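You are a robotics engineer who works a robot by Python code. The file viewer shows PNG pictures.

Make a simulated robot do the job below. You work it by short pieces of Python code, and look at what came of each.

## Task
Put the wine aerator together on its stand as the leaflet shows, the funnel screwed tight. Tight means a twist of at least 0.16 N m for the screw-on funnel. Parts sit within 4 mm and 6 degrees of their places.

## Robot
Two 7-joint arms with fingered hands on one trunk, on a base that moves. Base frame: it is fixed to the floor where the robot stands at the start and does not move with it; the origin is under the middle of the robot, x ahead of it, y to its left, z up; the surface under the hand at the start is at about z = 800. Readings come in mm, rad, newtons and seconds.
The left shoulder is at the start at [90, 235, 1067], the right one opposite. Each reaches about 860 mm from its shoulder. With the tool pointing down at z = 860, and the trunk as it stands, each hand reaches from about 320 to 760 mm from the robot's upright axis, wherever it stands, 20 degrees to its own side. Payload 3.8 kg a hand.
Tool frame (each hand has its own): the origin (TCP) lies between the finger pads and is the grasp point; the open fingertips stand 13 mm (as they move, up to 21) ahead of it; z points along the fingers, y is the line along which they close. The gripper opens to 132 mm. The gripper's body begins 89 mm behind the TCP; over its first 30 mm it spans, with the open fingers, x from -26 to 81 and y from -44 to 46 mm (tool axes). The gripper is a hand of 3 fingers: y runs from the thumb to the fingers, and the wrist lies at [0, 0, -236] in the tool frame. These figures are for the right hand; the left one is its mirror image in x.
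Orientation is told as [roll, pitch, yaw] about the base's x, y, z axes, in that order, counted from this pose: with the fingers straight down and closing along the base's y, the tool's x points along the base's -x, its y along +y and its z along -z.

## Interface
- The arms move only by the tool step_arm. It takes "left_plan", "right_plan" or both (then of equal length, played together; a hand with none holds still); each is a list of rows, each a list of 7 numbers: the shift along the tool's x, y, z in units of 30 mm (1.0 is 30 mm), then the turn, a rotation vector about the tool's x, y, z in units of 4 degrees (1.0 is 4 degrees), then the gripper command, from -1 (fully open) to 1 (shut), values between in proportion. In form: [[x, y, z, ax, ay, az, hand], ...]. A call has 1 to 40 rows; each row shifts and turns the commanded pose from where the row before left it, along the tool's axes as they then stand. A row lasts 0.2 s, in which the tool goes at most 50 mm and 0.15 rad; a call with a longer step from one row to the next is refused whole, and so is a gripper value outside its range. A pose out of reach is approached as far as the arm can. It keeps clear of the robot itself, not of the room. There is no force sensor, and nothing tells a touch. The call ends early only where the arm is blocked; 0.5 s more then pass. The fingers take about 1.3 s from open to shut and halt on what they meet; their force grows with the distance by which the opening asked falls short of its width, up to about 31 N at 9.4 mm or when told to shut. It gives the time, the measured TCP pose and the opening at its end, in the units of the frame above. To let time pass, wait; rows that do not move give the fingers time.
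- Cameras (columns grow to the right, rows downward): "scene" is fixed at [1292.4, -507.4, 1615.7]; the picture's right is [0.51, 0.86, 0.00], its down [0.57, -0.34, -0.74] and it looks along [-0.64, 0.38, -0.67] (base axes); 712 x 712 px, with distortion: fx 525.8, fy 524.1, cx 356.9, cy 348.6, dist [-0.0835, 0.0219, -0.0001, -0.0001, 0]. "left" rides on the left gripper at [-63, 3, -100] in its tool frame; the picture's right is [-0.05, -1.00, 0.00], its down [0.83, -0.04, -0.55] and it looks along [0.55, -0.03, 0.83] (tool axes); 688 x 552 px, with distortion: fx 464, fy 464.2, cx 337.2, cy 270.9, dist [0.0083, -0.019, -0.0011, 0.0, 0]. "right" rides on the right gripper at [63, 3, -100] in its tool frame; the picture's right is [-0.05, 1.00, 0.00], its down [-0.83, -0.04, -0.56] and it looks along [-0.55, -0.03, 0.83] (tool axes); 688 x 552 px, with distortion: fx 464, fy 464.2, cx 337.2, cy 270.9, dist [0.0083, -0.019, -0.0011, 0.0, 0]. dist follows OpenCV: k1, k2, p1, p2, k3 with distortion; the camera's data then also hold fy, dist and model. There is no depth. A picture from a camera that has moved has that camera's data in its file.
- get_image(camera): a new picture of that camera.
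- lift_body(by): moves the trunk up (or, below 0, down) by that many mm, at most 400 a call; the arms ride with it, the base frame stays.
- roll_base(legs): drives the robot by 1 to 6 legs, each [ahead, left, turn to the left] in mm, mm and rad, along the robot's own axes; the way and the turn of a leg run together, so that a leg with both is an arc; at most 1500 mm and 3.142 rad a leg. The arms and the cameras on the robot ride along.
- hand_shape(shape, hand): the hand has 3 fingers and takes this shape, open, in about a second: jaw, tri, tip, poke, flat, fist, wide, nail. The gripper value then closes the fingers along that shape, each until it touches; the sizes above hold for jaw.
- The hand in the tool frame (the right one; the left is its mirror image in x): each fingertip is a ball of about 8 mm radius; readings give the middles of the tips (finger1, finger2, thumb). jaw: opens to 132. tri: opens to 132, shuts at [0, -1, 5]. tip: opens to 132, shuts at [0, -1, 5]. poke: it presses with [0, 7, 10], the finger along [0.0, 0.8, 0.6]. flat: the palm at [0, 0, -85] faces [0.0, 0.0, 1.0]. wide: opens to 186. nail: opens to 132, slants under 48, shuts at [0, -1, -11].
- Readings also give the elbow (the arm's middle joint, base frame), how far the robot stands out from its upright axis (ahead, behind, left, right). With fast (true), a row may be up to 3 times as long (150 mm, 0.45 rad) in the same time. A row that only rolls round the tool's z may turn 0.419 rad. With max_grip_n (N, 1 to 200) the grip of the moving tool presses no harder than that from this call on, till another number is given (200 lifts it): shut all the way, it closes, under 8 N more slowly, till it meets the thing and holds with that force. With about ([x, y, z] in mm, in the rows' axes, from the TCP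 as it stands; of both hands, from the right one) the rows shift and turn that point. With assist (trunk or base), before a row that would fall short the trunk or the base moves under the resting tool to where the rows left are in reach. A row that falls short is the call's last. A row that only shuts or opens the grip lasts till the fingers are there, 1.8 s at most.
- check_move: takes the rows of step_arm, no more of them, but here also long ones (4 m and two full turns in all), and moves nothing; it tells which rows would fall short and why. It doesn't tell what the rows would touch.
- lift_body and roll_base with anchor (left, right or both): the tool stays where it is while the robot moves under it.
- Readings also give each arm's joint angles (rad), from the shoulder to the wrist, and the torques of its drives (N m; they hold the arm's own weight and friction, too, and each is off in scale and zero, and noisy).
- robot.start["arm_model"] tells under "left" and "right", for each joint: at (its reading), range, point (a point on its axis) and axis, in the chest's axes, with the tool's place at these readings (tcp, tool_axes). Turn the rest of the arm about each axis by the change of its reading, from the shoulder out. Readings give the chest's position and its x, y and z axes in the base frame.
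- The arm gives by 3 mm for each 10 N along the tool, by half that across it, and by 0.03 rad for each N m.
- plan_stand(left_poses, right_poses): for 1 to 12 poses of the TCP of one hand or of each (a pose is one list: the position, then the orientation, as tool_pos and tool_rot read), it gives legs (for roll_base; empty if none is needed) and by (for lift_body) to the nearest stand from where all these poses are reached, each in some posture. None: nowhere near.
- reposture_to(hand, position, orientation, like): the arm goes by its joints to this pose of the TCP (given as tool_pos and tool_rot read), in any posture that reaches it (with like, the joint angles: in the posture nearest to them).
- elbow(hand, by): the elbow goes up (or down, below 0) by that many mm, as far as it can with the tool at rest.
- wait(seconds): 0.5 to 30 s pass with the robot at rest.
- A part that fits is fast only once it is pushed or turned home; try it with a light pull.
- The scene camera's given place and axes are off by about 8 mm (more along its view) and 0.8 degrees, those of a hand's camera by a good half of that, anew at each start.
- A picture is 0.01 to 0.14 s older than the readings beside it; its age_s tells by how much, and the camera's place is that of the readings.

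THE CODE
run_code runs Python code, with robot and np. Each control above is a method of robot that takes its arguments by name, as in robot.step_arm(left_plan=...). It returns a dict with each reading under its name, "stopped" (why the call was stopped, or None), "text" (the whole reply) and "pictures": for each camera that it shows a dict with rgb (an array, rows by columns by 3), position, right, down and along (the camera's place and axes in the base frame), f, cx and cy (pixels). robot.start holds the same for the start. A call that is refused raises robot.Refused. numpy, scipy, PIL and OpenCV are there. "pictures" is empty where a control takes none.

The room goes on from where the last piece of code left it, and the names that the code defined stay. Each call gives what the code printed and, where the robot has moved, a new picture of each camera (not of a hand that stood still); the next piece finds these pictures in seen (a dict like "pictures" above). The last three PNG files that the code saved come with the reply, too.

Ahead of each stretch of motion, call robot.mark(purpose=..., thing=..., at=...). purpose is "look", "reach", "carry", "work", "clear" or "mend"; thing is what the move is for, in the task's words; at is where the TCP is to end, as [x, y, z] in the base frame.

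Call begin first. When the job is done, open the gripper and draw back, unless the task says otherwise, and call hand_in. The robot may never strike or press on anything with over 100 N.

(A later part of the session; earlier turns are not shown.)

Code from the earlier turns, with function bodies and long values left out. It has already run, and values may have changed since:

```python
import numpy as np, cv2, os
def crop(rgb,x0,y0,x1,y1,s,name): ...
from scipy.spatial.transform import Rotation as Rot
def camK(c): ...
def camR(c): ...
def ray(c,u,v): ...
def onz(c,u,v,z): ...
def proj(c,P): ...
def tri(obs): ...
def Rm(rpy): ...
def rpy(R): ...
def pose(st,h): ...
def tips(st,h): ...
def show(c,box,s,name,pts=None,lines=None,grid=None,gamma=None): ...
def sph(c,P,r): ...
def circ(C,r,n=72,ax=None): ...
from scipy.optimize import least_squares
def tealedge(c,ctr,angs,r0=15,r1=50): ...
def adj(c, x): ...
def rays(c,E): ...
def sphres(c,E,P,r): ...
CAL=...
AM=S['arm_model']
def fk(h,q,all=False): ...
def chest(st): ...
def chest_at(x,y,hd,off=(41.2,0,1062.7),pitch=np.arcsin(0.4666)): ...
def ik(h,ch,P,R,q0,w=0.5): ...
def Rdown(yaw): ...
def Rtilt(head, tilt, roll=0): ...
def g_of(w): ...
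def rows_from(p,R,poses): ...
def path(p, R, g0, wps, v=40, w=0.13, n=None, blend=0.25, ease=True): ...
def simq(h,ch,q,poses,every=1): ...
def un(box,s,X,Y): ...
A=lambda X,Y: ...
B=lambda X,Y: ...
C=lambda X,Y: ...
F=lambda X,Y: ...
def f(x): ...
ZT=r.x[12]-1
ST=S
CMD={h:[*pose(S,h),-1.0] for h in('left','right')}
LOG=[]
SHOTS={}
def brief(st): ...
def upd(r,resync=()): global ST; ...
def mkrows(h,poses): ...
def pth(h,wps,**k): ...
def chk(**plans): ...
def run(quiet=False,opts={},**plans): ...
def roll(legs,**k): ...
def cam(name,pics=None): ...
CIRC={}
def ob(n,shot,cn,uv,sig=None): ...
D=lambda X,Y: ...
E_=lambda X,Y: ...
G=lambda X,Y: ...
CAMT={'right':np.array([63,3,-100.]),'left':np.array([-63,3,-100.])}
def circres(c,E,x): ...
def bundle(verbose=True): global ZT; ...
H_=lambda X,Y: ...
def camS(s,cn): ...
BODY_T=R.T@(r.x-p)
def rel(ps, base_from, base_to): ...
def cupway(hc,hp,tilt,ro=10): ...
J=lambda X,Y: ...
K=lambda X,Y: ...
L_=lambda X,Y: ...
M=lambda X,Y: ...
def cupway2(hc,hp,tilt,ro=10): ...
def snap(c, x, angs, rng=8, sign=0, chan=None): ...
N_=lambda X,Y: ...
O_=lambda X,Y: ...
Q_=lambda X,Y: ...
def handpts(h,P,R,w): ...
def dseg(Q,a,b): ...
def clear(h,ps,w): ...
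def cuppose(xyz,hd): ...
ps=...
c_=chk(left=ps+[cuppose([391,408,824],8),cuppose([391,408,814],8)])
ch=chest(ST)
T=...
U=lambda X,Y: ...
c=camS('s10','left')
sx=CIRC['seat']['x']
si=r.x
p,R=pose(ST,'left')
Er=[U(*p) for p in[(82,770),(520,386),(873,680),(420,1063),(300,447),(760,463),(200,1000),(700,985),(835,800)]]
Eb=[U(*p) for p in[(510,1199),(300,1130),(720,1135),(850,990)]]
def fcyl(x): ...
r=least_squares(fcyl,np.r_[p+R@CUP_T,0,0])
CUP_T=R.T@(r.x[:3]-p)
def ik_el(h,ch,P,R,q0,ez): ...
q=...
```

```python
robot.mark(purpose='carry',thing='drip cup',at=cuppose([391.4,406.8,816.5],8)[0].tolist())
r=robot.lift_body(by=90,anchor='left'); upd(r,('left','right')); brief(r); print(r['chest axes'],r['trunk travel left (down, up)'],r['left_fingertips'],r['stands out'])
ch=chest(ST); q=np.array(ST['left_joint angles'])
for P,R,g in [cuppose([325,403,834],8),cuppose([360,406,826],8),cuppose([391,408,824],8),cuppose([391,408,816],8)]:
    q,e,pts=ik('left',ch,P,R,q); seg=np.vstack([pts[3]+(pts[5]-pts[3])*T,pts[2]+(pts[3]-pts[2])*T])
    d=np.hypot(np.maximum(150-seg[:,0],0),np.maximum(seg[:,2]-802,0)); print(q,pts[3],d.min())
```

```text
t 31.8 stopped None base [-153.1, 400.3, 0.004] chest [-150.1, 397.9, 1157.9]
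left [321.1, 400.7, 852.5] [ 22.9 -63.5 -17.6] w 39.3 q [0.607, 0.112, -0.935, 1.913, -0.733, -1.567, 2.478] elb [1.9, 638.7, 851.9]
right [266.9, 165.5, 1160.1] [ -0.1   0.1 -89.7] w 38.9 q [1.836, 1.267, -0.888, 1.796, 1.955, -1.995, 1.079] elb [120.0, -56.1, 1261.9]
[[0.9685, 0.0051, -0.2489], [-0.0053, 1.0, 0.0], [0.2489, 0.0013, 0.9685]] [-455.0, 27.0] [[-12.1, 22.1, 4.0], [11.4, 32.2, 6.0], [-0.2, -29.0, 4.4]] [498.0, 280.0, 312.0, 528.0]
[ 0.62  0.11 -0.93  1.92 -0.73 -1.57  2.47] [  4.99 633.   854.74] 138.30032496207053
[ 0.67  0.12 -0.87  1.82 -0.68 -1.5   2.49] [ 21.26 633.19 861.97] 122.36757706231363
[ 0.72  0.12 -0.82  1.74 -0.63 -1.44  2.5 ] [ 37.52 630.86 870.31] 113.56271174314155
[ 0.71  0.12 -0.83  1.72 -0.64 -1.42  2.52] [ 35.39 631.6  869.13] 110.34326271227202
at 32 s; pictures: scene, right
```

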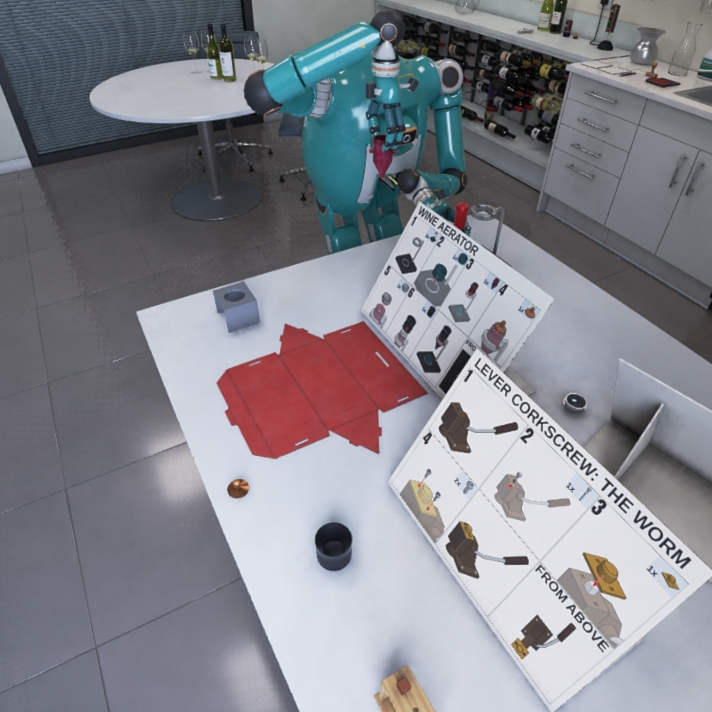

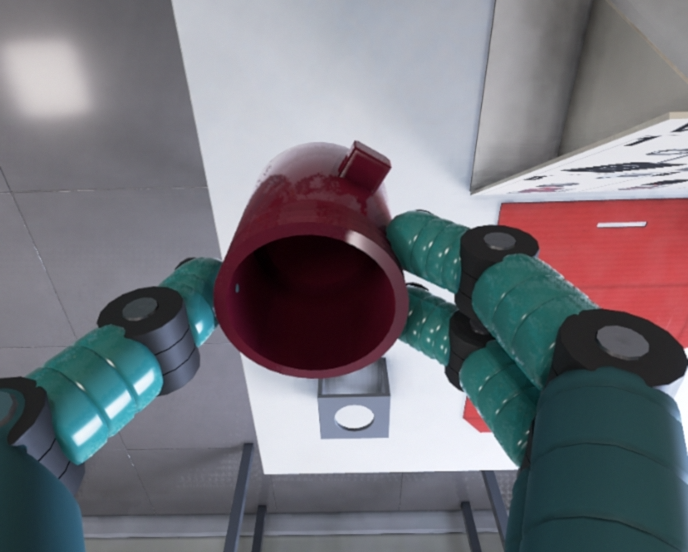

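```python
def pic(n): 
    r=robot.get_image(camera=n); return r['pictures'][n]
def fitcup(c,p,R,name=None):
    x=np.r_[p+R@CUP_T,0,0]
    def loc(x):
        Rr=Rot.from_rotvec([x[3],x[4],0]).as_matrix(); c2=dict(c); c2['position']=Rr.T@(c['position']-x[:3]); c2['right'],c2['down'],c2['along']=camR(c)@Rr; return c2
    az=np.degrees(np.arctan2(R[1,2],R[0,2])); teal=lambda a:(a[...,1]+a[...,2])/2-a[...,0]
    for it in range(2):
        c2=loc(x)
        Ei=snap(c2,[0,0,22.3,24.1],az+np.r_[-70:21:10,110:251:10],5,1)   # inner edge of rim: dark inside, brighter rim
        Eb=snap(c2,[0,0,0,25],az+np.r_[150:241:10],5,0)
        r=least_squares(lambda x:np.r_[circres(loc(x),Ei,np.array([0,0,22.3,24.1])),0.6*circres(loc(x),Eb,np.array([0,0,0,25.])),x[3:]*30],x,loss='soft_l1',f_scale=0.5); x=r.x
    c2=loc(x)
    if name: show(c,(200,80,440,400),4,name,pts=np.vstack([Ei,Eb]),lines=[proj(c2,circ([0,0,22.3],24.1)),proj(c2,circ([0,0,0],25)),proj(c,circ(CIRC['seat']['x'][:3],30.47))],gamma=0.7)
    return x
for s in('s8','s9'):
    pp,RR=pose(SHOTS[s][1],'left'); x=fitcup(camS(s,'left'),pp,RR); print(s,x[:3],np.degrees(x[3:]),RR.T@(x[:3]-pp))
raw=pic('left'); SHOTS['s11']=({'left':raw},ST); c=adj(raw,CAL['left']); p,R=pose(ST,'left'); x=fitcup(c,p,R,'a.png'); print(x[:3],np.degrees(x[3:]),R.T@(x[:3]-p))
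```

```text
s8 [698.34 503.83 802.73] [-0.35 -0.34] [19.6  -3.09 10.71]
s9 [699.92 505.22 800.99] [ 2.35 -5.73] [21.1  -1.5  12.11]
[321.93 403.72 830.15] [ 3.16 -2.82] [20.05 -0.96 10.31]
at 32 s; pictures: a.png
```

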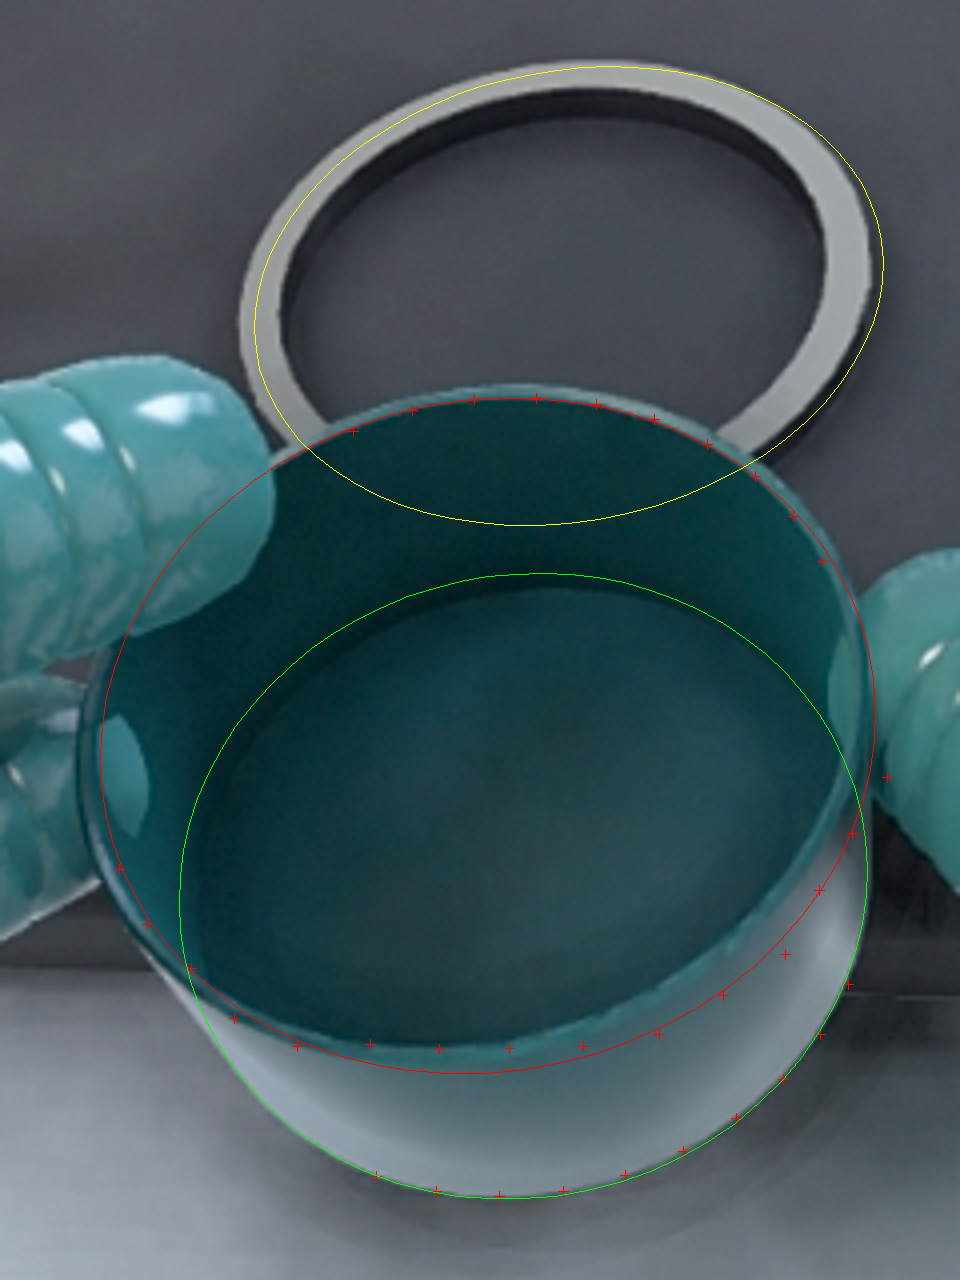

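```python
CUP_T=np.array([20.0,-1.3,10.7])
ps=pth('left',[cuppose([360,405,831],8),cuppose([391.3,407.2,825],8)],v=22); print(len(ps))
r=run(left=ps); brief(r); print(r['left_fingertips'])
p,R=pose(ST,'left'); print('cup bottom',p+R@CUP_T)
c=adj(r['pictures'].get('left') or pic('left'),CAL['left'])
show(c,(180,140,470,420),3.6,'a.png',lines=[proj(c,circ(CIRC['seat']['x'][:3],30.47)),proj(c,circ(p+R@CUP_T,25)),proj(c,circ(CIRC['seat']['x'][:3],26.5))],gamma=0.7,grid=10)
```

```text
5
left err [-0.49  0.71  2.99] [0.29 0.16 0.23]
t 34.0 stopped None base [-153.2, 400.3, 0.004] chest [-150.1, 398.6, 1160.4]
left [389.5, 405.1, 850.5] [ 24.  -63.4 -18.1] w 40.0 q [0.716, 0.112, -0.829, 1.723, -0.639, -1.443, 2.505] elb [38.6, 627.9, 874.6]
right [267.2, 165.3, 1160.3] [ -0.1   0.2 -89.8] w 38.9 q [1.815, 1.257, -0.873, 1.792, 1.946, -2.004, 1.079] elb [116.5, -54.8, 1260.5]
[[-12.3, 22.6, 5.3], [12.1, 31.2, 6.0], [-0.8, -30.9, 3.9]]
cup bottom [390.74 408.03 828.  ]
at 34 s; pictures: scene, left, a.png
```

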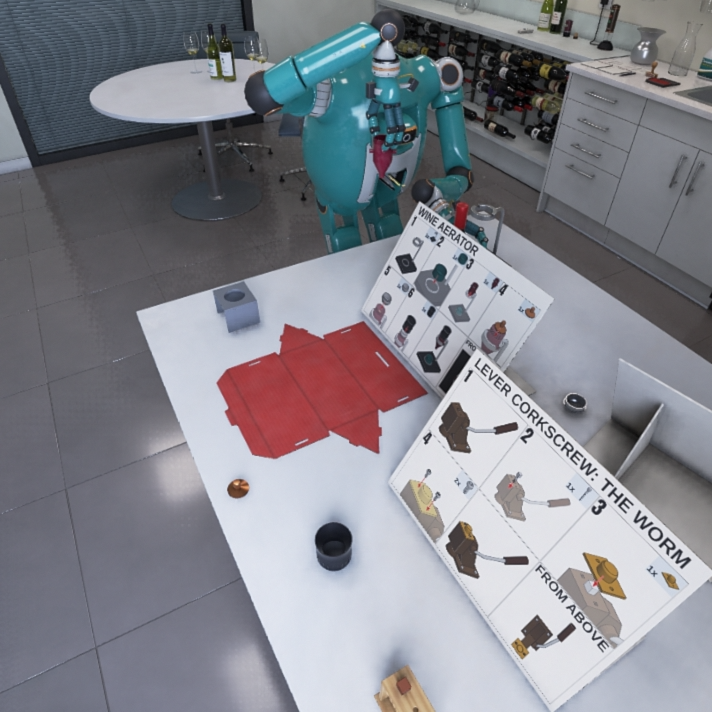

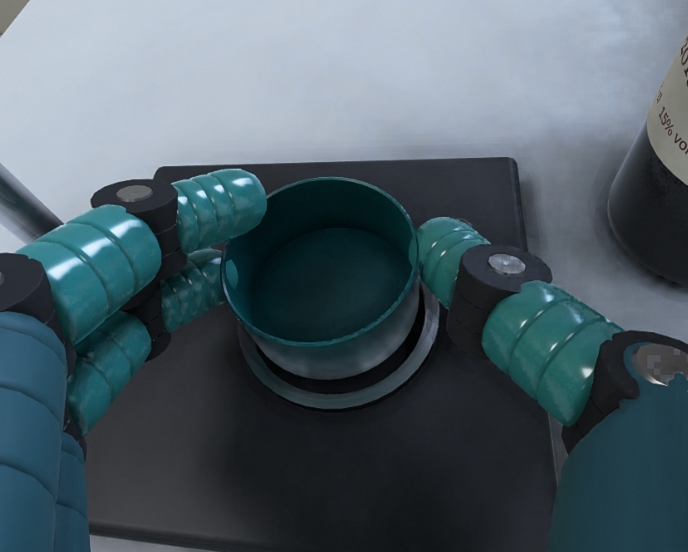

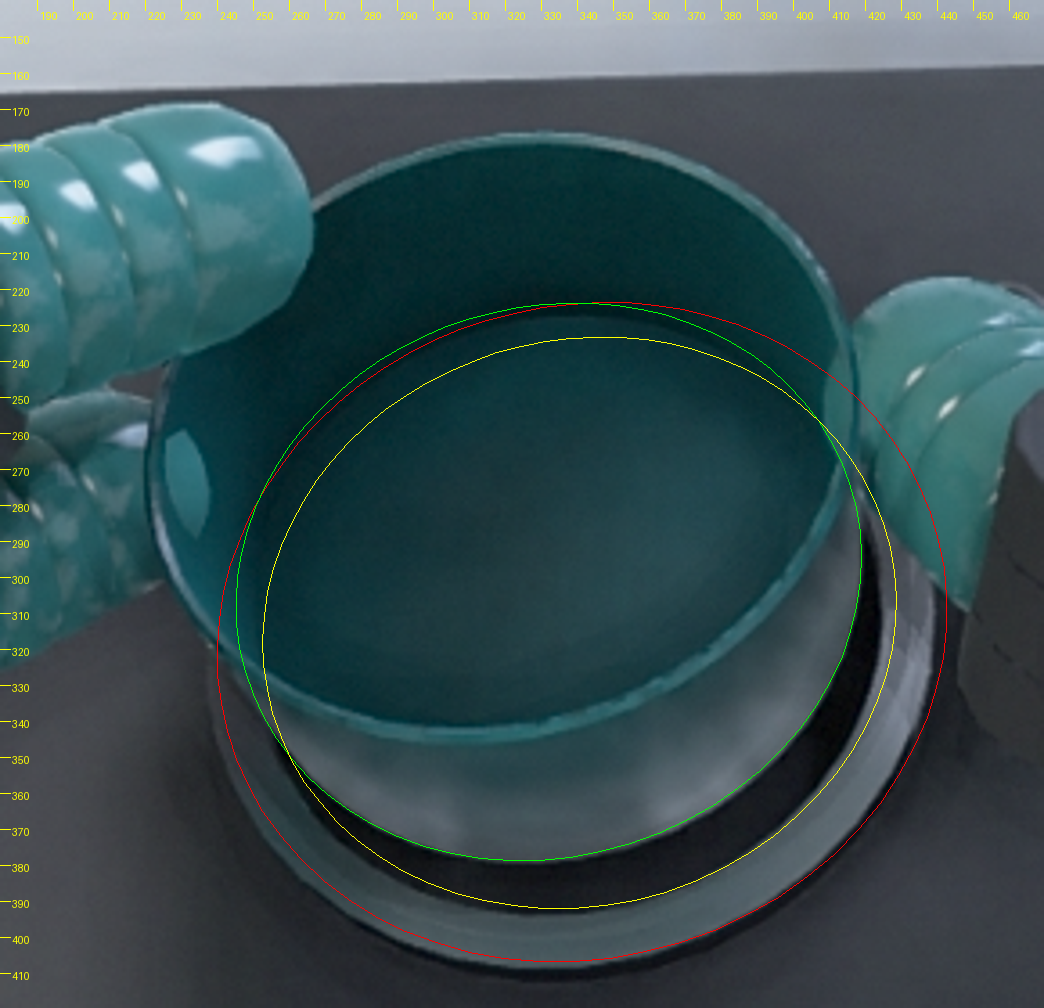

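```python
SHOTS['s12']=(dict(seen),ST)
ps=[cuppose([391.3,407.0,z],8) for z in(821,817,814.5)]
r=run(left=ps); p,R=pose(ST,'left'); print('cup bottom',p+R@CUP_T,r['left_fingertips'])
c=adj(pic('left'),CAL['left'])
show(c,(180,140,470,420),3.6,'a.png',lines=[proj(c,circ(CIRC['seat']['x'][:3],30.47)),proj(c,circ(p+R@CUP_T,25))],gamma=0.7,grid=10)
```

```text
left err [ 0.21 -1.49  5.69] [ 0.2  -0.35  0.21]
cup bottom [391.64 405.59 820.21] [[-11.9, 24.1, 4.9], [12.2, 32.0, 6.5], [-0.8, -30.9, 3.9]]
at 35 s; pictures: scene, left, a.png
```

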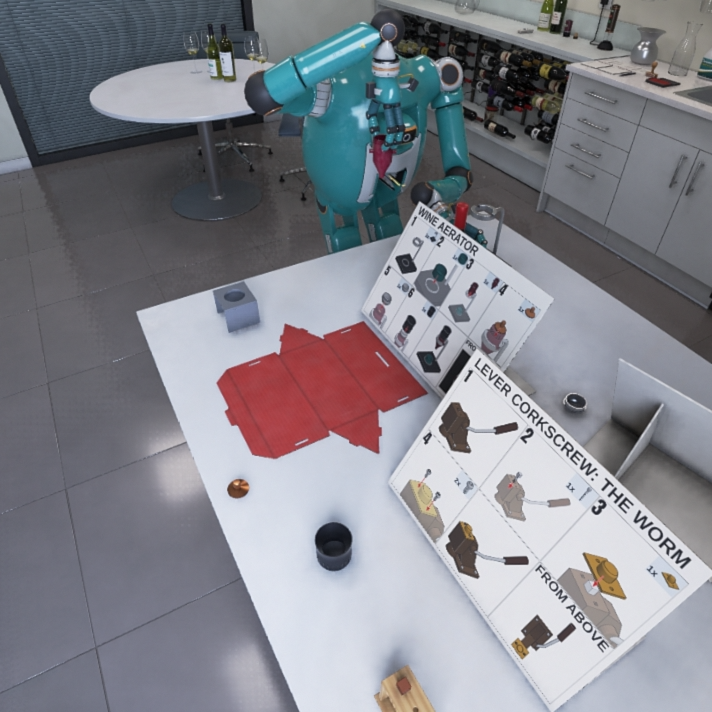

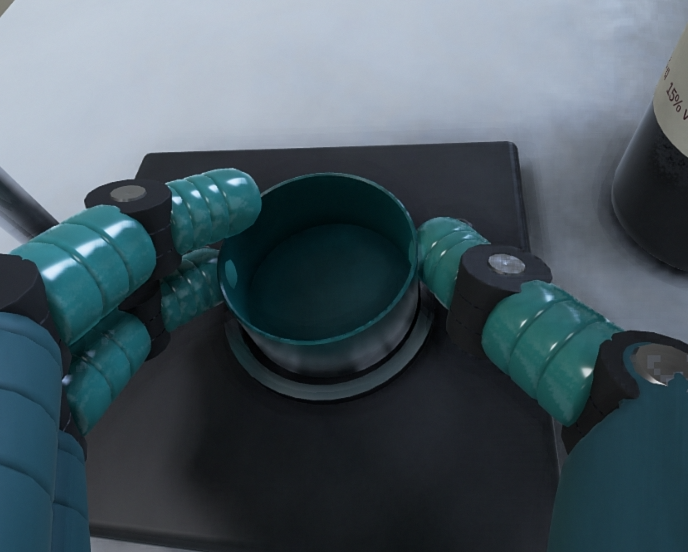

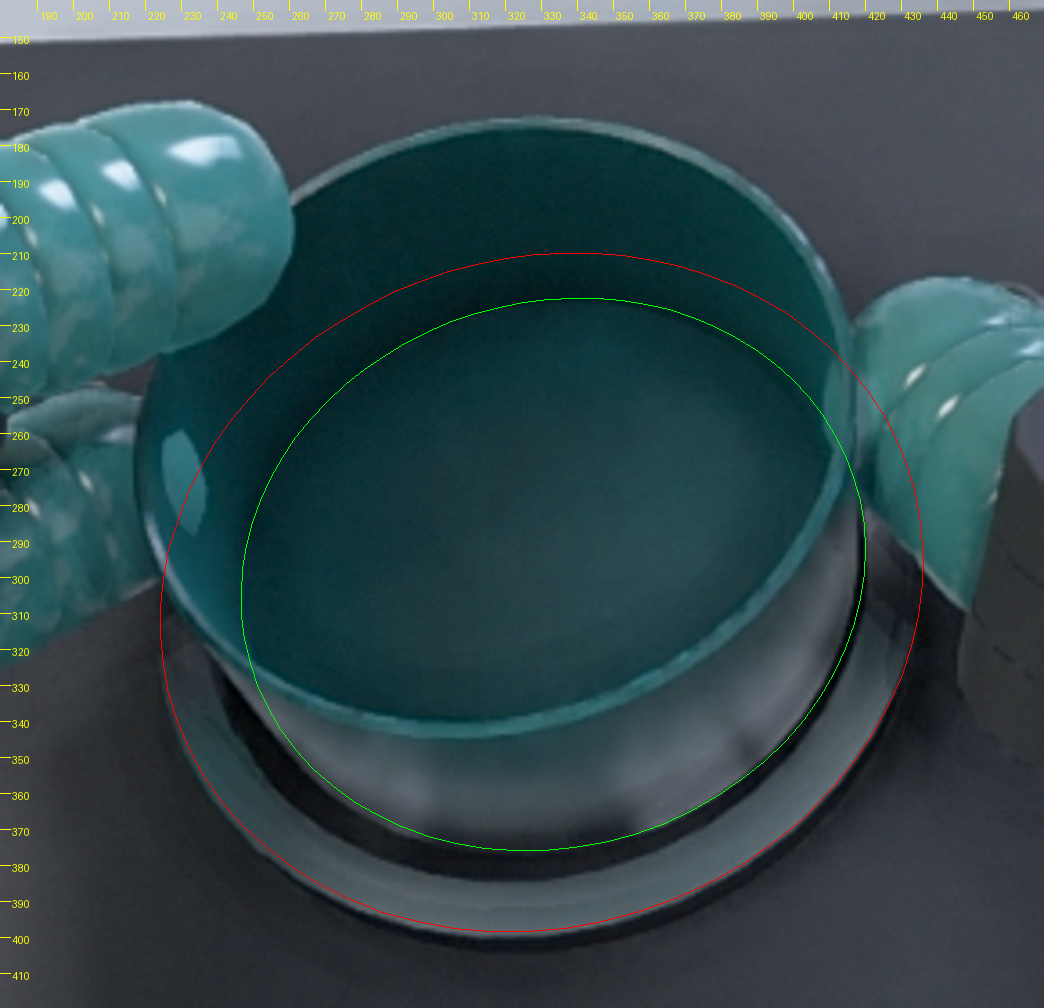

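```python
robot.mark(purpose='mend',thing='drip cup',at=cuppose([390.8,407.4,816.5],8)[0].tolist())
ps=[cuppose([390.5,408.6,818.5],8),cuppose([390.3,409.0,816.5],8),cuppose([390.3,409.0,813],8)]
r=run(left=ps); p,R=pose(ST,'left'); print('cup bottom',p+R@CUP_T,r['left_fingertips'])
c=adj(pic('left'),CAL['left'])
show(c,(180,140,470,420),3.6,'a.png',lines=[proj(c,circ(CIRC['seat']['x'][:3],30.47)),proj(c,circ([390.9,407.3,816.5+22.3],25))],gamma=0.7,grid=10)
```

```text
left err [ 1.01 -0.99  5.29] [ 0.18 -0.41  0.1 ]
cup bottom [391.47 408.08 818.31] [[-12.3, 22.6, 4.6], [11.5, 31.0, 4.6], [-0.8, -30.9, 3.9]]
at 36 s; pictures: scene, a.png
```

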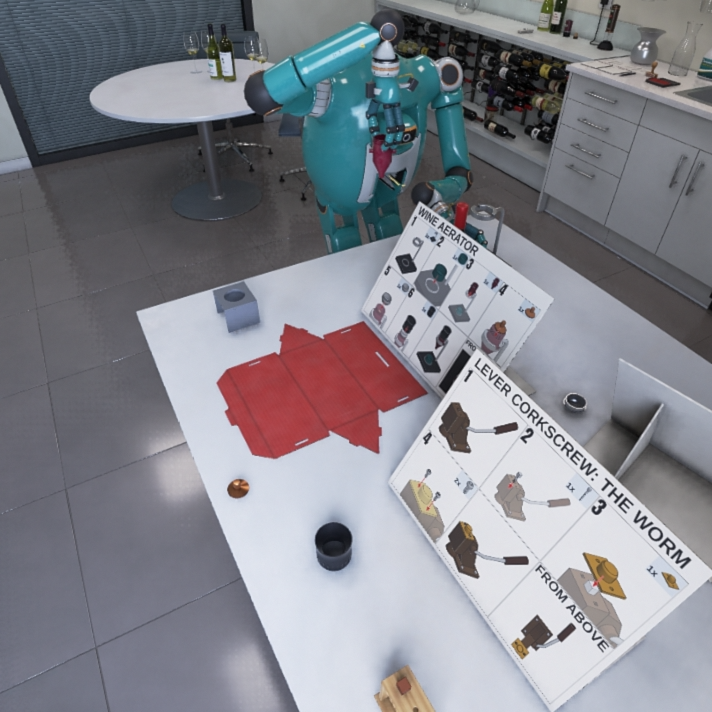

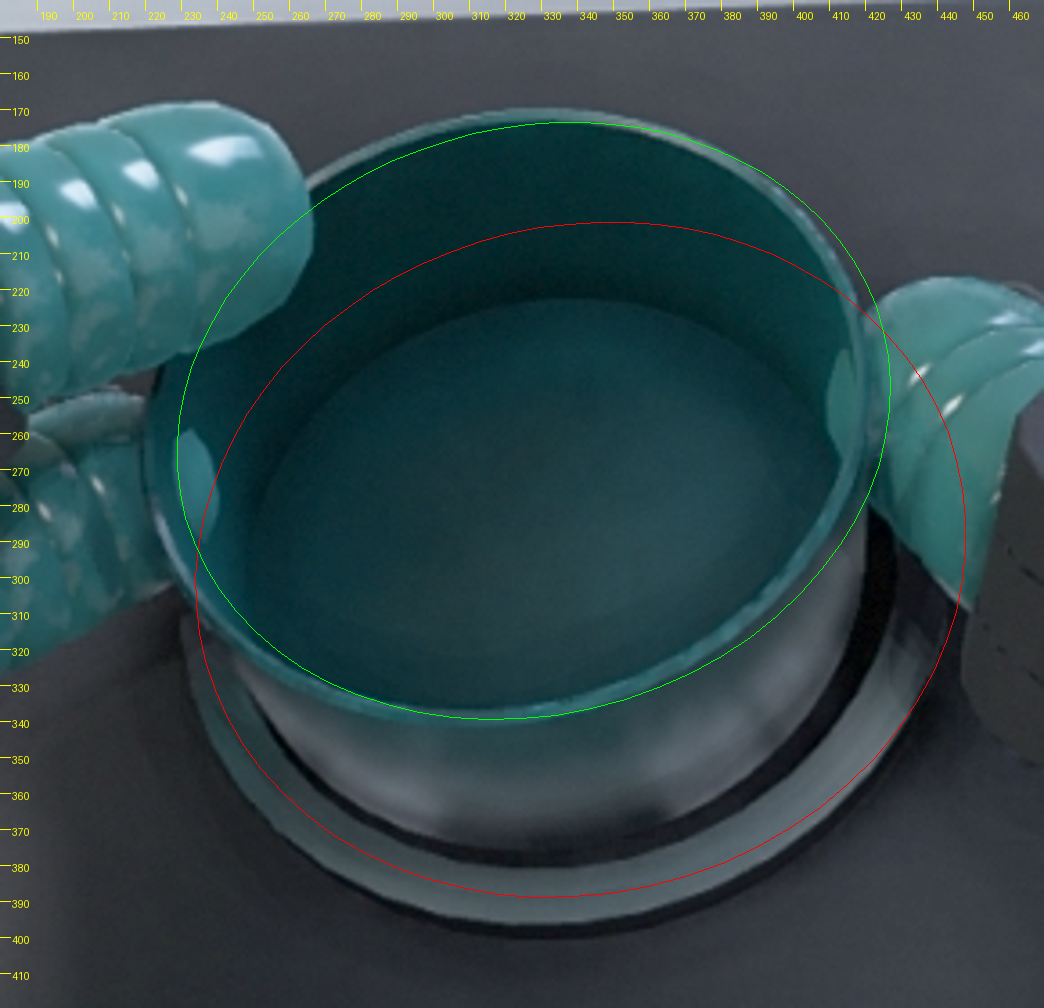

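```python
V=lambda X,Y:un((180,140),3.6,X,Y)
Es=[V(*p) for p in[(182,625),(230,772),(330,865),(430,908),(540,924),(700,898),(830,815),(915,700)]]
Esi=[V(*p) for p in[(290,757),(400,838),(540,868),(680,843),(790,778),(870,680)]]
r1=least_squares(lambda x:np.r_[circres(c,Es,np.r_[x,30.47]),circres(c,Esi,np.r_[x,26.46]),(x[2]-820.3)/1],[391,407,820.3]); print('seat',r1.x,r1.fun)
Er=[V(*p) for p in[(141,460),(545,107),(878,400),(470,727),(330,172),(760,172),(250,668),(720,640),(850,510),(845,280)]]
Eb=[V(*p) for p in[(520,848),(400,822),(300,755),(680,815),(790,740),(850,640)]]
r2=least_squares(fcyl,np.r_[p+R@CUP_T,0,0]); print('cup',r2.x[:3],np.degrees(r2.x[3:]),r2.fun)
print(c['position'],p+R@CAMT['left'],c['age_s'])
show(c,(200,290,460,420),4.5,'a.png',gamma=0.45,grid=10)
show(c,(60,130,620,552),2,'b.png',gamma=0.6,grid=20)
```

```text
seat [389.36 407.53 820.02] [-0.27 -0.37  0.43  0.55  0.07 -1.04  0.17  1.41  0.15  0.39 -0.06 -0.41 -0.42 -0.53 -0.28]
cup [389.49 408.54 819.37] [ 0.09 -0.7 ] [-0.14 -0.77 -1.45  0.21  1.14 -0.09 -1.41  1.86 -1.89  1.49  0.56  0.61 -0.46  0.48 -0.4   0.37]
[325.05 385.64 932.64] [325.29 386.44 937.95] 0.042
at 36 s; pictures: a.png, b.png
```

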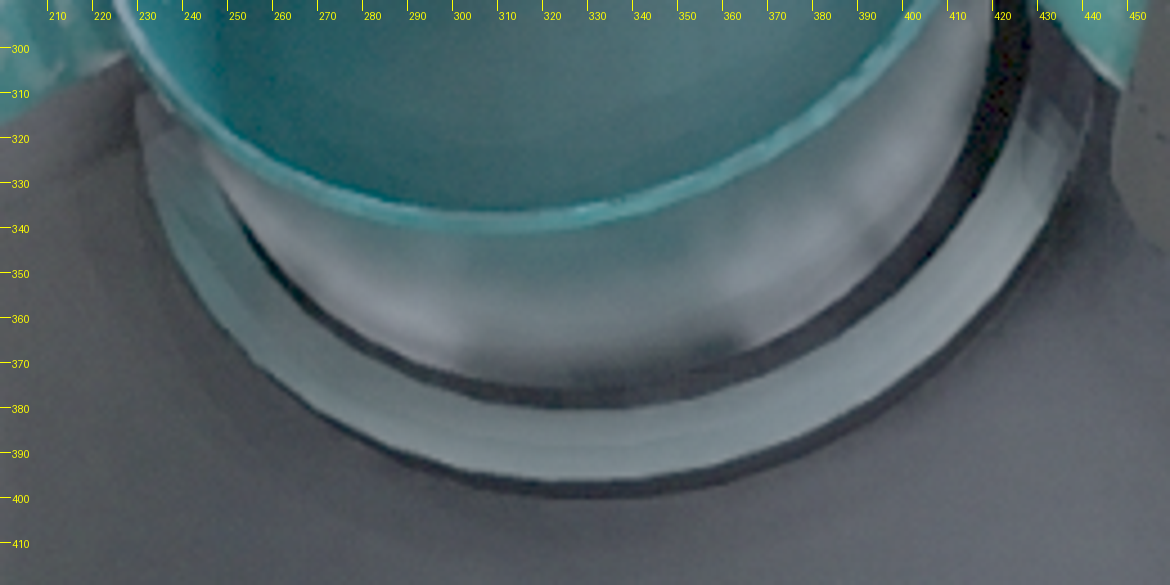

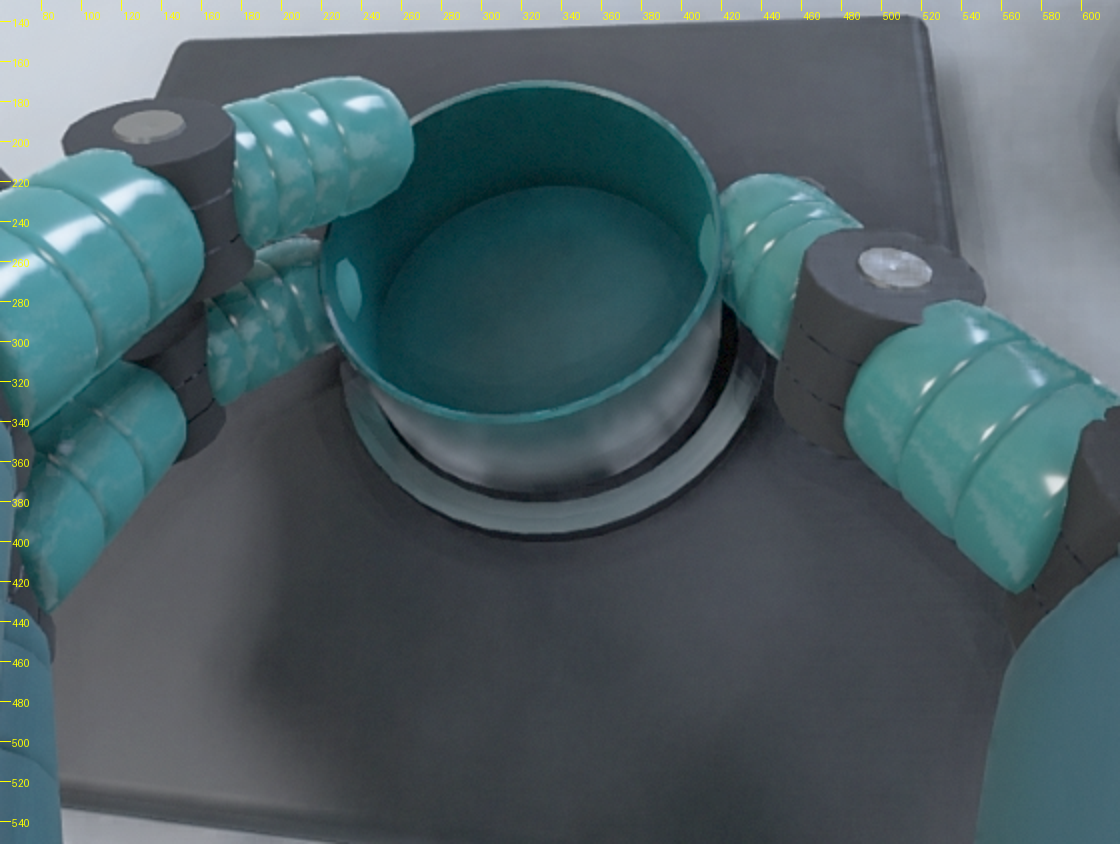

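```python
prev=c['rgb'].copy()
ps=[cuppose([389.0,408.6,813.5],8),cuppose([388.4,408.3,813],8)]
r=run(left=ps); p,R=pose(ST,'left'); print('cup bottom',p+R@CUP_T,r['left_fingertips'],r['left_joint torques'],[l['left_joint torques'] for l in LOG[-4:-1]])
c=adj(pic('left'),CAL['left'])
show(c,(180,140,470,420),3.6,'a.png',gamma=0.55,grid=10)
```

```text
left err [0.31 0.61 5.29] [ 0.18 -0.23  0.23]
cup bottom [388.79 408.99 818.31] [[-12.3, 24.6, 5.2], [11.5, 31.0, 4.6], [-0.8, -30.9, 3.9]] [8.68, -2.56, 1.67, 3.58, -0.2, -0.12, 0.0] [[11.34, -2.75, 2.4, 4.91, -0.96, 0.33, 0.01], [9.11, -2.77, 1.68, 3.42, -0.23, 0.23, 0.06], [7.55, -1.45, 2.09, 2.88, -0.19, -0.55, 0.02]]
at 37 s; pictures: scene, a.png
```

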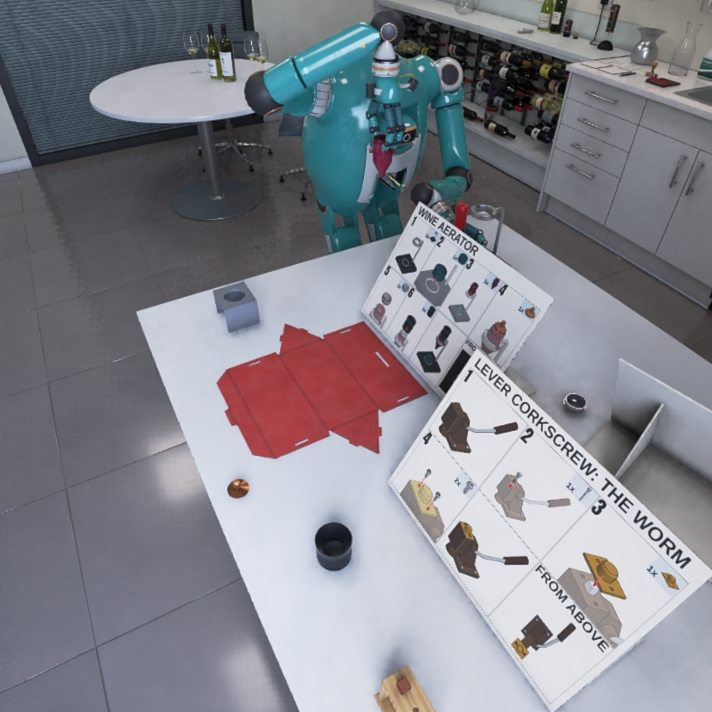

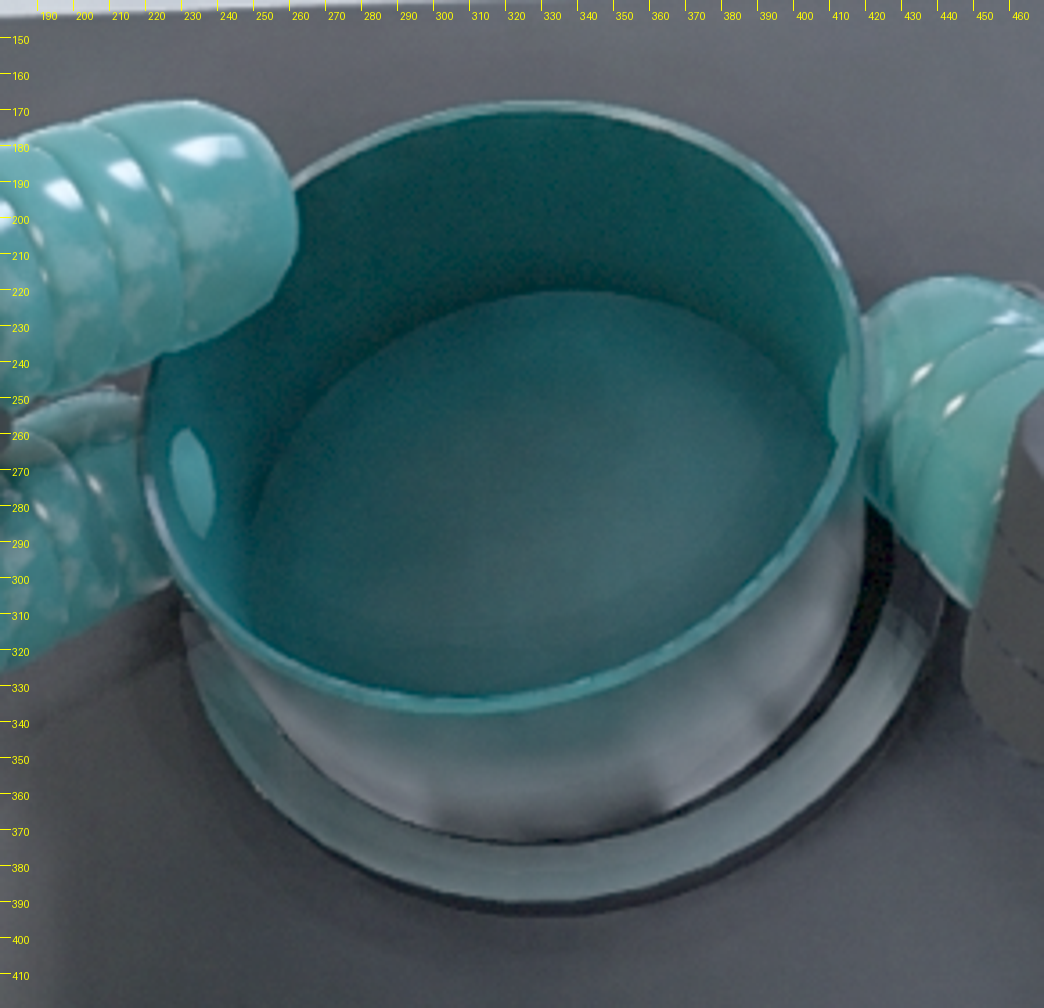

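```python
P,R,_=CMD['left']; u=np.array([np.cos(np.radians(8)),np.sin(np.radians(8)),0])
robot.mark(purpose='clear',thing='drip cup',at=(P-u*80+[0,0,25]).tolist())
ps=[(P,R,g_of(62))]+path(P,R,g_of(62),[(P-u*35+[0,0,8],R,g_of(62)),(P-u*80+[0,0,25],R,g_of(62))],v=28)
r=run(left=ps); brief(r)
c=adj(pic('left'),CAL['left'])
show(c,(220,50,460,290),4,'a.png',gamma=0.55,grid=10,lines=[proj(c,circ(CIRC['seat']['x'][:3],30.47)),proj(c,circ([390.9,407.3,816.5+22.3],25))])
```

```text
left err [-0.96 -1.16  2.49] [ 0.19 -0.05  0.01]
t 39.5 stopped None base [-153.2, 400.3, 0.004] chest [-150.2, 398.5, 1160.5]
left [306.9, 393.2, 863.0] [ 23.9 -63.7 -18.3] w 62.1 q [0.593, 0.084, -0.962, 1.929, -0.773, -1.607, 2.466] elb [-3.5, 627.0, 853.0]
right [267.1, 166.6, 1159.4] [ -0.1   0.2 -90. ] w 38.9 q [1.815, 1.257, -0.873, 1.792, 1.946, -2.004, 1.079] elb [116.5, -54.8, 1260.5]
at 39 s; pictures: scene, left, a.png
```

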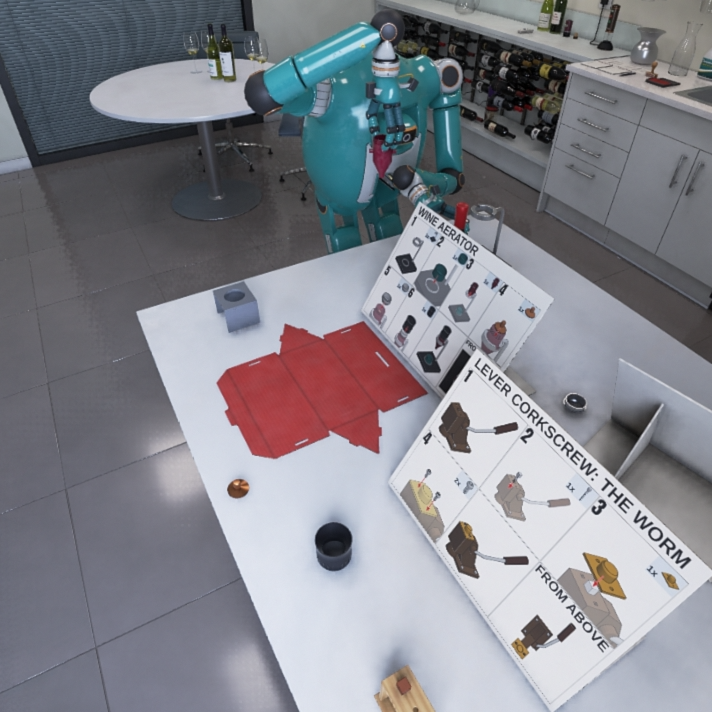

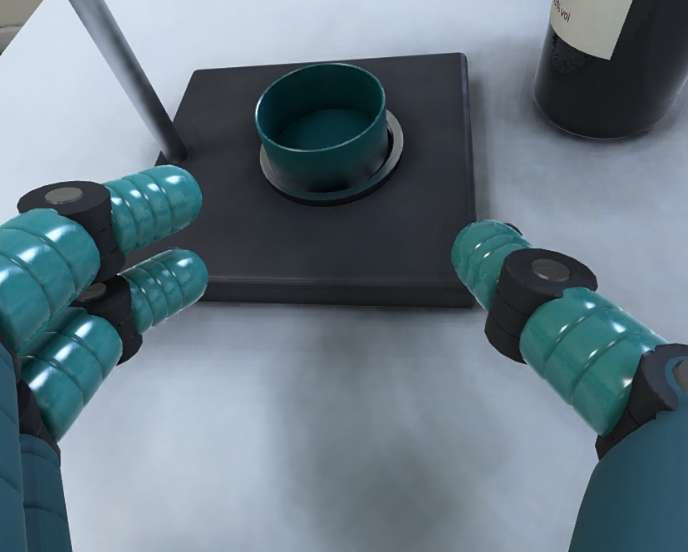

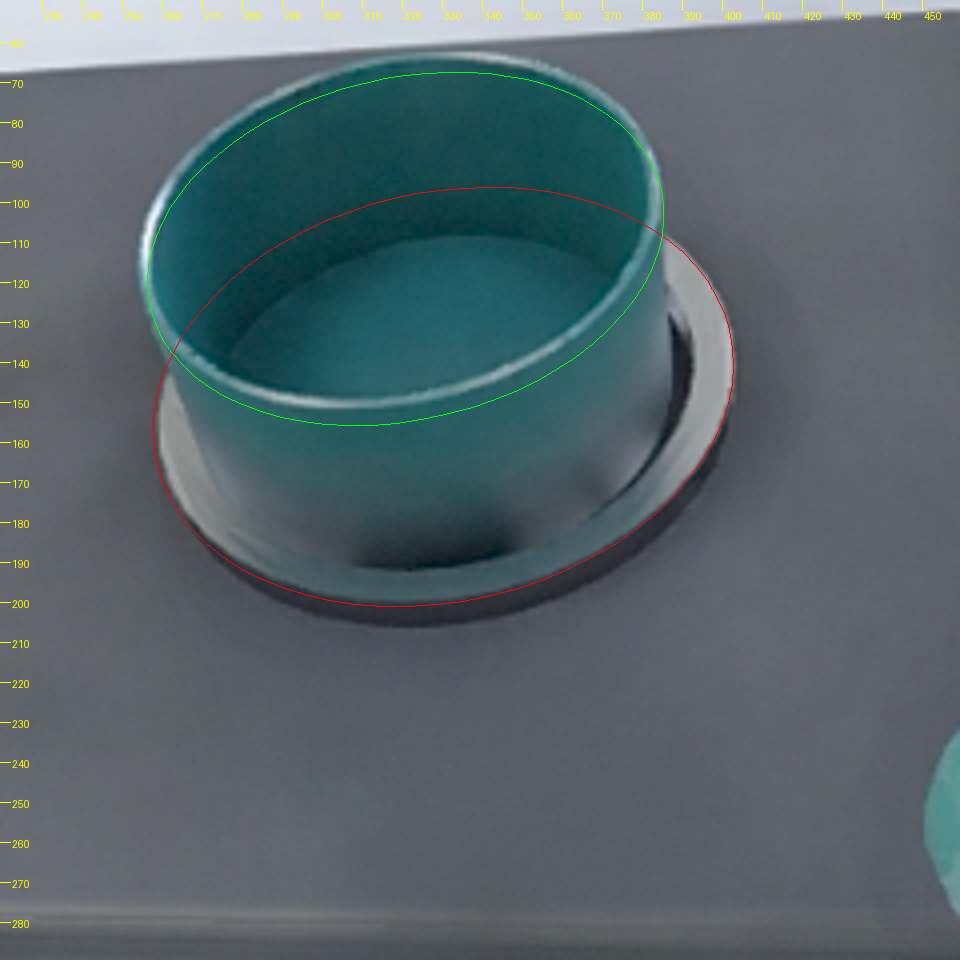

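```python
SHOTS['s13']=(dict(seen),ST)
CMD['left'][0]=CMD['left'][0]+[0,0,2.8]
RING=np.array([390.2,407.4,976.2]); Rb=Rdown(30.5)
def bodypose(z,xy=RING[:2],R=None):
    R=Rb if R is None else R; o=R@BODY_T; return (np.array([xy[0]-o[0],xy[1]-o[1],z]),R,1.0)
pr=pth('right',[(np.array([325,320,1125.]),Rdown(-20),1),bodypose(1078)],w=0.14); n=len(pr)
pl=pth('left',[(np.array([280,500,915.]),Rtilt(5,50,5),g_of(62)),(np.array([240,660,1060.]),Rdown(-45),g_of(50))],n=n)
print(n,clear('left',pl,62),clear('right',pr,45))
chk(left=pl,right=pr+[]); chk(right=pr+[bodypose(995)])
simq('left',chest(ST),np.array(ST['left_joint angles']),pl,4); simq('right',chest(ST),np.array(ST['right_joint angles']),pr,4);
```

```text
16 {'post': (70.9, 0, 4), 'ring': (87.5, 0, 4), 'bottle': (96.4, 0, 8), 'table': (51.3, 0, 8)} {'post': (90.1, 15, 4), 'ring': (89.0, 15, 0), 'bottle': (68.4, 13, 8), 'table': (262.8, 15, 0)}
left hand would fall short: row 7, 8, 9, 10, 11, 12, 13, 14, 15, 16 (row 7: the arm would meet the robot's body; short by 15.0 mm and 0.07 rad; another posture of the arm reaches the last pose; with assist the robot looks for a place from which the rows are in reach)
left fingertips at the last pose, as now bent (base frame): [[274.0, 677.0, 1055.0], [258.0, 695.0, 1055.0], [211.0, 630.0, 1056.0]]
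right fingertips at the last pose, as now bent (base frame): [[367.0, 427.0, 1073.0], [389.0, 438.0, 1073.0], [406.0, 385.0, 1074.0]]
every row is in reach
right fingertips at the last pose, as now bent (base frame): [[367.0, 427.0, 990.0], [389.0, 438.0, 990.0], [406.0, 385.0, 991.0]]
0 [304. 408. 870.] [ 0.58  0.11 -0.93  2.01 -0.72 -1.63  2.42] err 0.0 elbow [ -5. 635. 854.]
4 [278. 509. 924.] [ 0.58  0.19 -0.55  2.42 -0.26 -1.97  2.09] err 0.0 elbow [  7. 669. 860.]
8 [263. 567. 976.] [ 0.58 -0.4   0.    2.49 -0.54 -2.01  0.95] err 44.3 elbow [-24. 499. 882.]
12 [ 249.  624. 1028.] [ 0.78 -0.4   0.2   2.41 -0.8  -2.01  0.41] err 122.0 elbow [ 24. 492. 906.]
15 [ 240.  660. 1060.] [ 2.02 -0.4   1.49  2.04 -1.74 -2.01 -0.49] err 9.7 elbow [ 138.  422. 1177.]
0 [ 270.  174. 1158.] [ 1.81  1.23 -0.87  1.79  1.93 -2.    1.02] err 0.0 elbow [ 124.  -49. 1260.]
4 [ 297.  245. 1142.] [ 1.83  1.   -0.89  1.68  1.84 -2.    0.55] err 0.0 elbow [ 170.    8. 1249.]
8 [ 324.  316. 1125.] [ 1.87  0.78 -0.93  1.51  1.73 -1.97  0.01] err 0.0 elbow [ 199.   73. 1240.]
12 [ 365.  373. 1097.] [ 1.9   0.58 -0.99  1.25  1.61 -1.91 -0.65] err 0.0 elbow [ 213.  136. 1232.]
15 [ 391.  408. 1078.] [ 1.93  0.44 -1.04  1.02  1.56 -1.86 -1.1 ] err 0.0 elbow [ 214.  183. 1229.]
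at 39 s; pictures: scene
```

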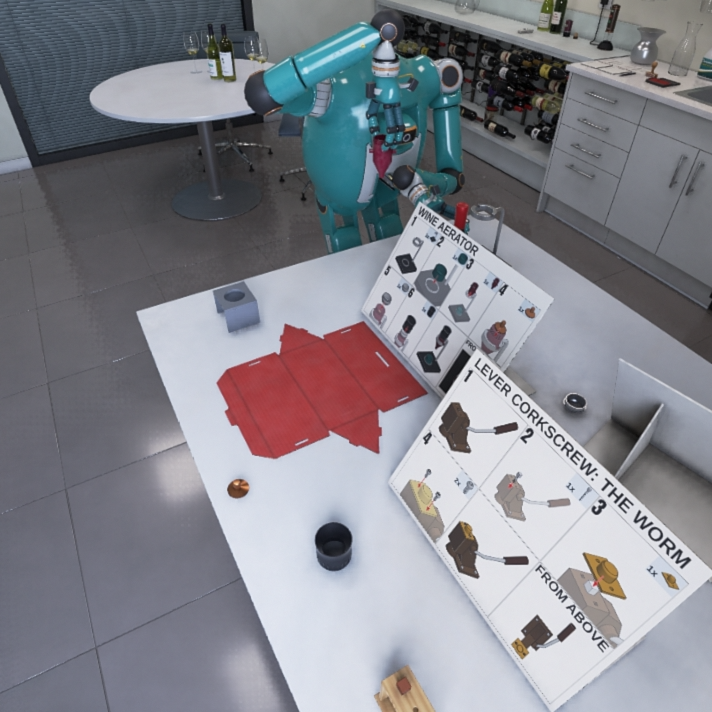

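```python
cands={
'a':[(np.array([305,520,900.]),Rtilt(-5,66,5),g_of(62)),(np.array([350,640,980.]),Rtilt(-30,55,0),g_of(55)),(np.array([270,670,1060.]),Rdown(-50),g_of(50))],
'b':[(np.array([310,540,890.]),Rtilt(-10,60,10),g_of(62)),(np.array([360,660,940.]),Rtilt(-30,35,10),g_of(55)),(np.array([280,670,1040.]),Rdown(-50),g_of(50))],
'c':[(np.array([305,540,890.]),Rtilt(0,66,20),g_of(62)),(np.array([380,680,950.]),Rtilt(-20,50,30),g_of(55)),(np.array([300,670,1040.]),Rdown(-70),g_of(50))]}
for k,w in cands.items():
    pl=pth('left',w,n=18); r=robot.check_move(left_plan=mkrows('left',pl)); print(k,clear('left',pl,62),r['text'][:200])
qL=np.array(ST['left_joint angles']); ch=chest(ST)
P1=np.array([240,660,1060.]); R1=Rdown(-45)
q1,e,pts=ik('left',ch,P1,R1,np.array([1.5,1.5,-0.7,2.0,2.0,-1.8,1.5])); print(q1,e,pts[3])
pp=[]
for s in np.linspace(0,1,9):
    P,R,pts=fk('left',qL+(q1-qL)*s,True); pp.append((ch[1]@P+ch[0],ch[1]@R,0)); print('  ',np.round(pp[-1][0]),np.round((ch[1]@R)[:,2],2),'elbow',np.round(ch[1]@pts[3]+ch[0]))
print(clear('left',pp,62))
```

```text
a {'post': (61.7, 1, 4), 'ring': (87.7, 0, 4), 'bottle': (95.8, 0, 8), 'table': (49.6, 0, 8)} every row is in reach
left fingertips at the last pose, as now bent (base frame): [[306.0, 684.0, 1056.0], [291.0, 703.0, 1056.0], [238.0, 643.0, 1056.0]]
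b {'post': (58.2, 1, 4), 'ring': (88.2, 0, 4), 'bottle': (94.5, 0, 8), 'table': (46.9, 0, 8)} every row is in reach
left fingertips at the last pose, as now bent (base frame): [[315.0, 684.0, 1035.0], [301.0, 703.0, 1035.0], [248.0, 643.0, 1036.0]]
c {'post': (61.7, 1, 4), 'ring': (88.2, 0, 4), 'bottle': (96.3, 0, 8), 'table': (46.7, 0, 8)} every row is in reach
left fingertips at the last pose, as now bent (base frame): [[339.0, 671.0, 1036.0], [332.0, 694.0, 1036.0], [261.0, 655.0, 1036.0]]
[ 1.51  1.39 -0.82  2.06  1.84 -1.81  1.85] 0.0008089838428162309 [  76.6   897.62 1216.93]
   [308. 393. 864.] [ 0.91  0.13 -0.4 ] elbow [ -2. 626. 855.]
   [332. 420. 836.] [ 0.84  0.09 -0.53] elbow [ 40. 671. 876.]
   [350. 457. 825.] [ 0.75  0.08 -0.65] elbow [ 78. 713. 910.]
   [362. 501. 831.] [ 0.65  0.1  -0.76] elbow [108. 753. 954.]
   [363. 545. 854.] [ 0.52  0.12 -0.84] elbow [ 128.  790. 1005.]
   [351. 587. 892.] [ 0.39  0.13 -0.91] elbow [ 135.  823. 1061.]
   [327. 621. 942.] [ 0.25  0.12 -0.96] elbow [ 128.  852. 1117.]
   [290. 645. 999.] [ 0.12  0.08 -0.99] elbow [ 109.  877. 1170.]
   [ 240.  660. 1060.] [-0.  0. -1.] elbow [  77.  898. 1217.]
{'post': (12.1, 4, 17), 'ring': (11.5, 3, 17), 'bottle': (85.4, 0, 8), 'table': (-2.8, 2, 8)}
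at 39 s; pictures: scene
```

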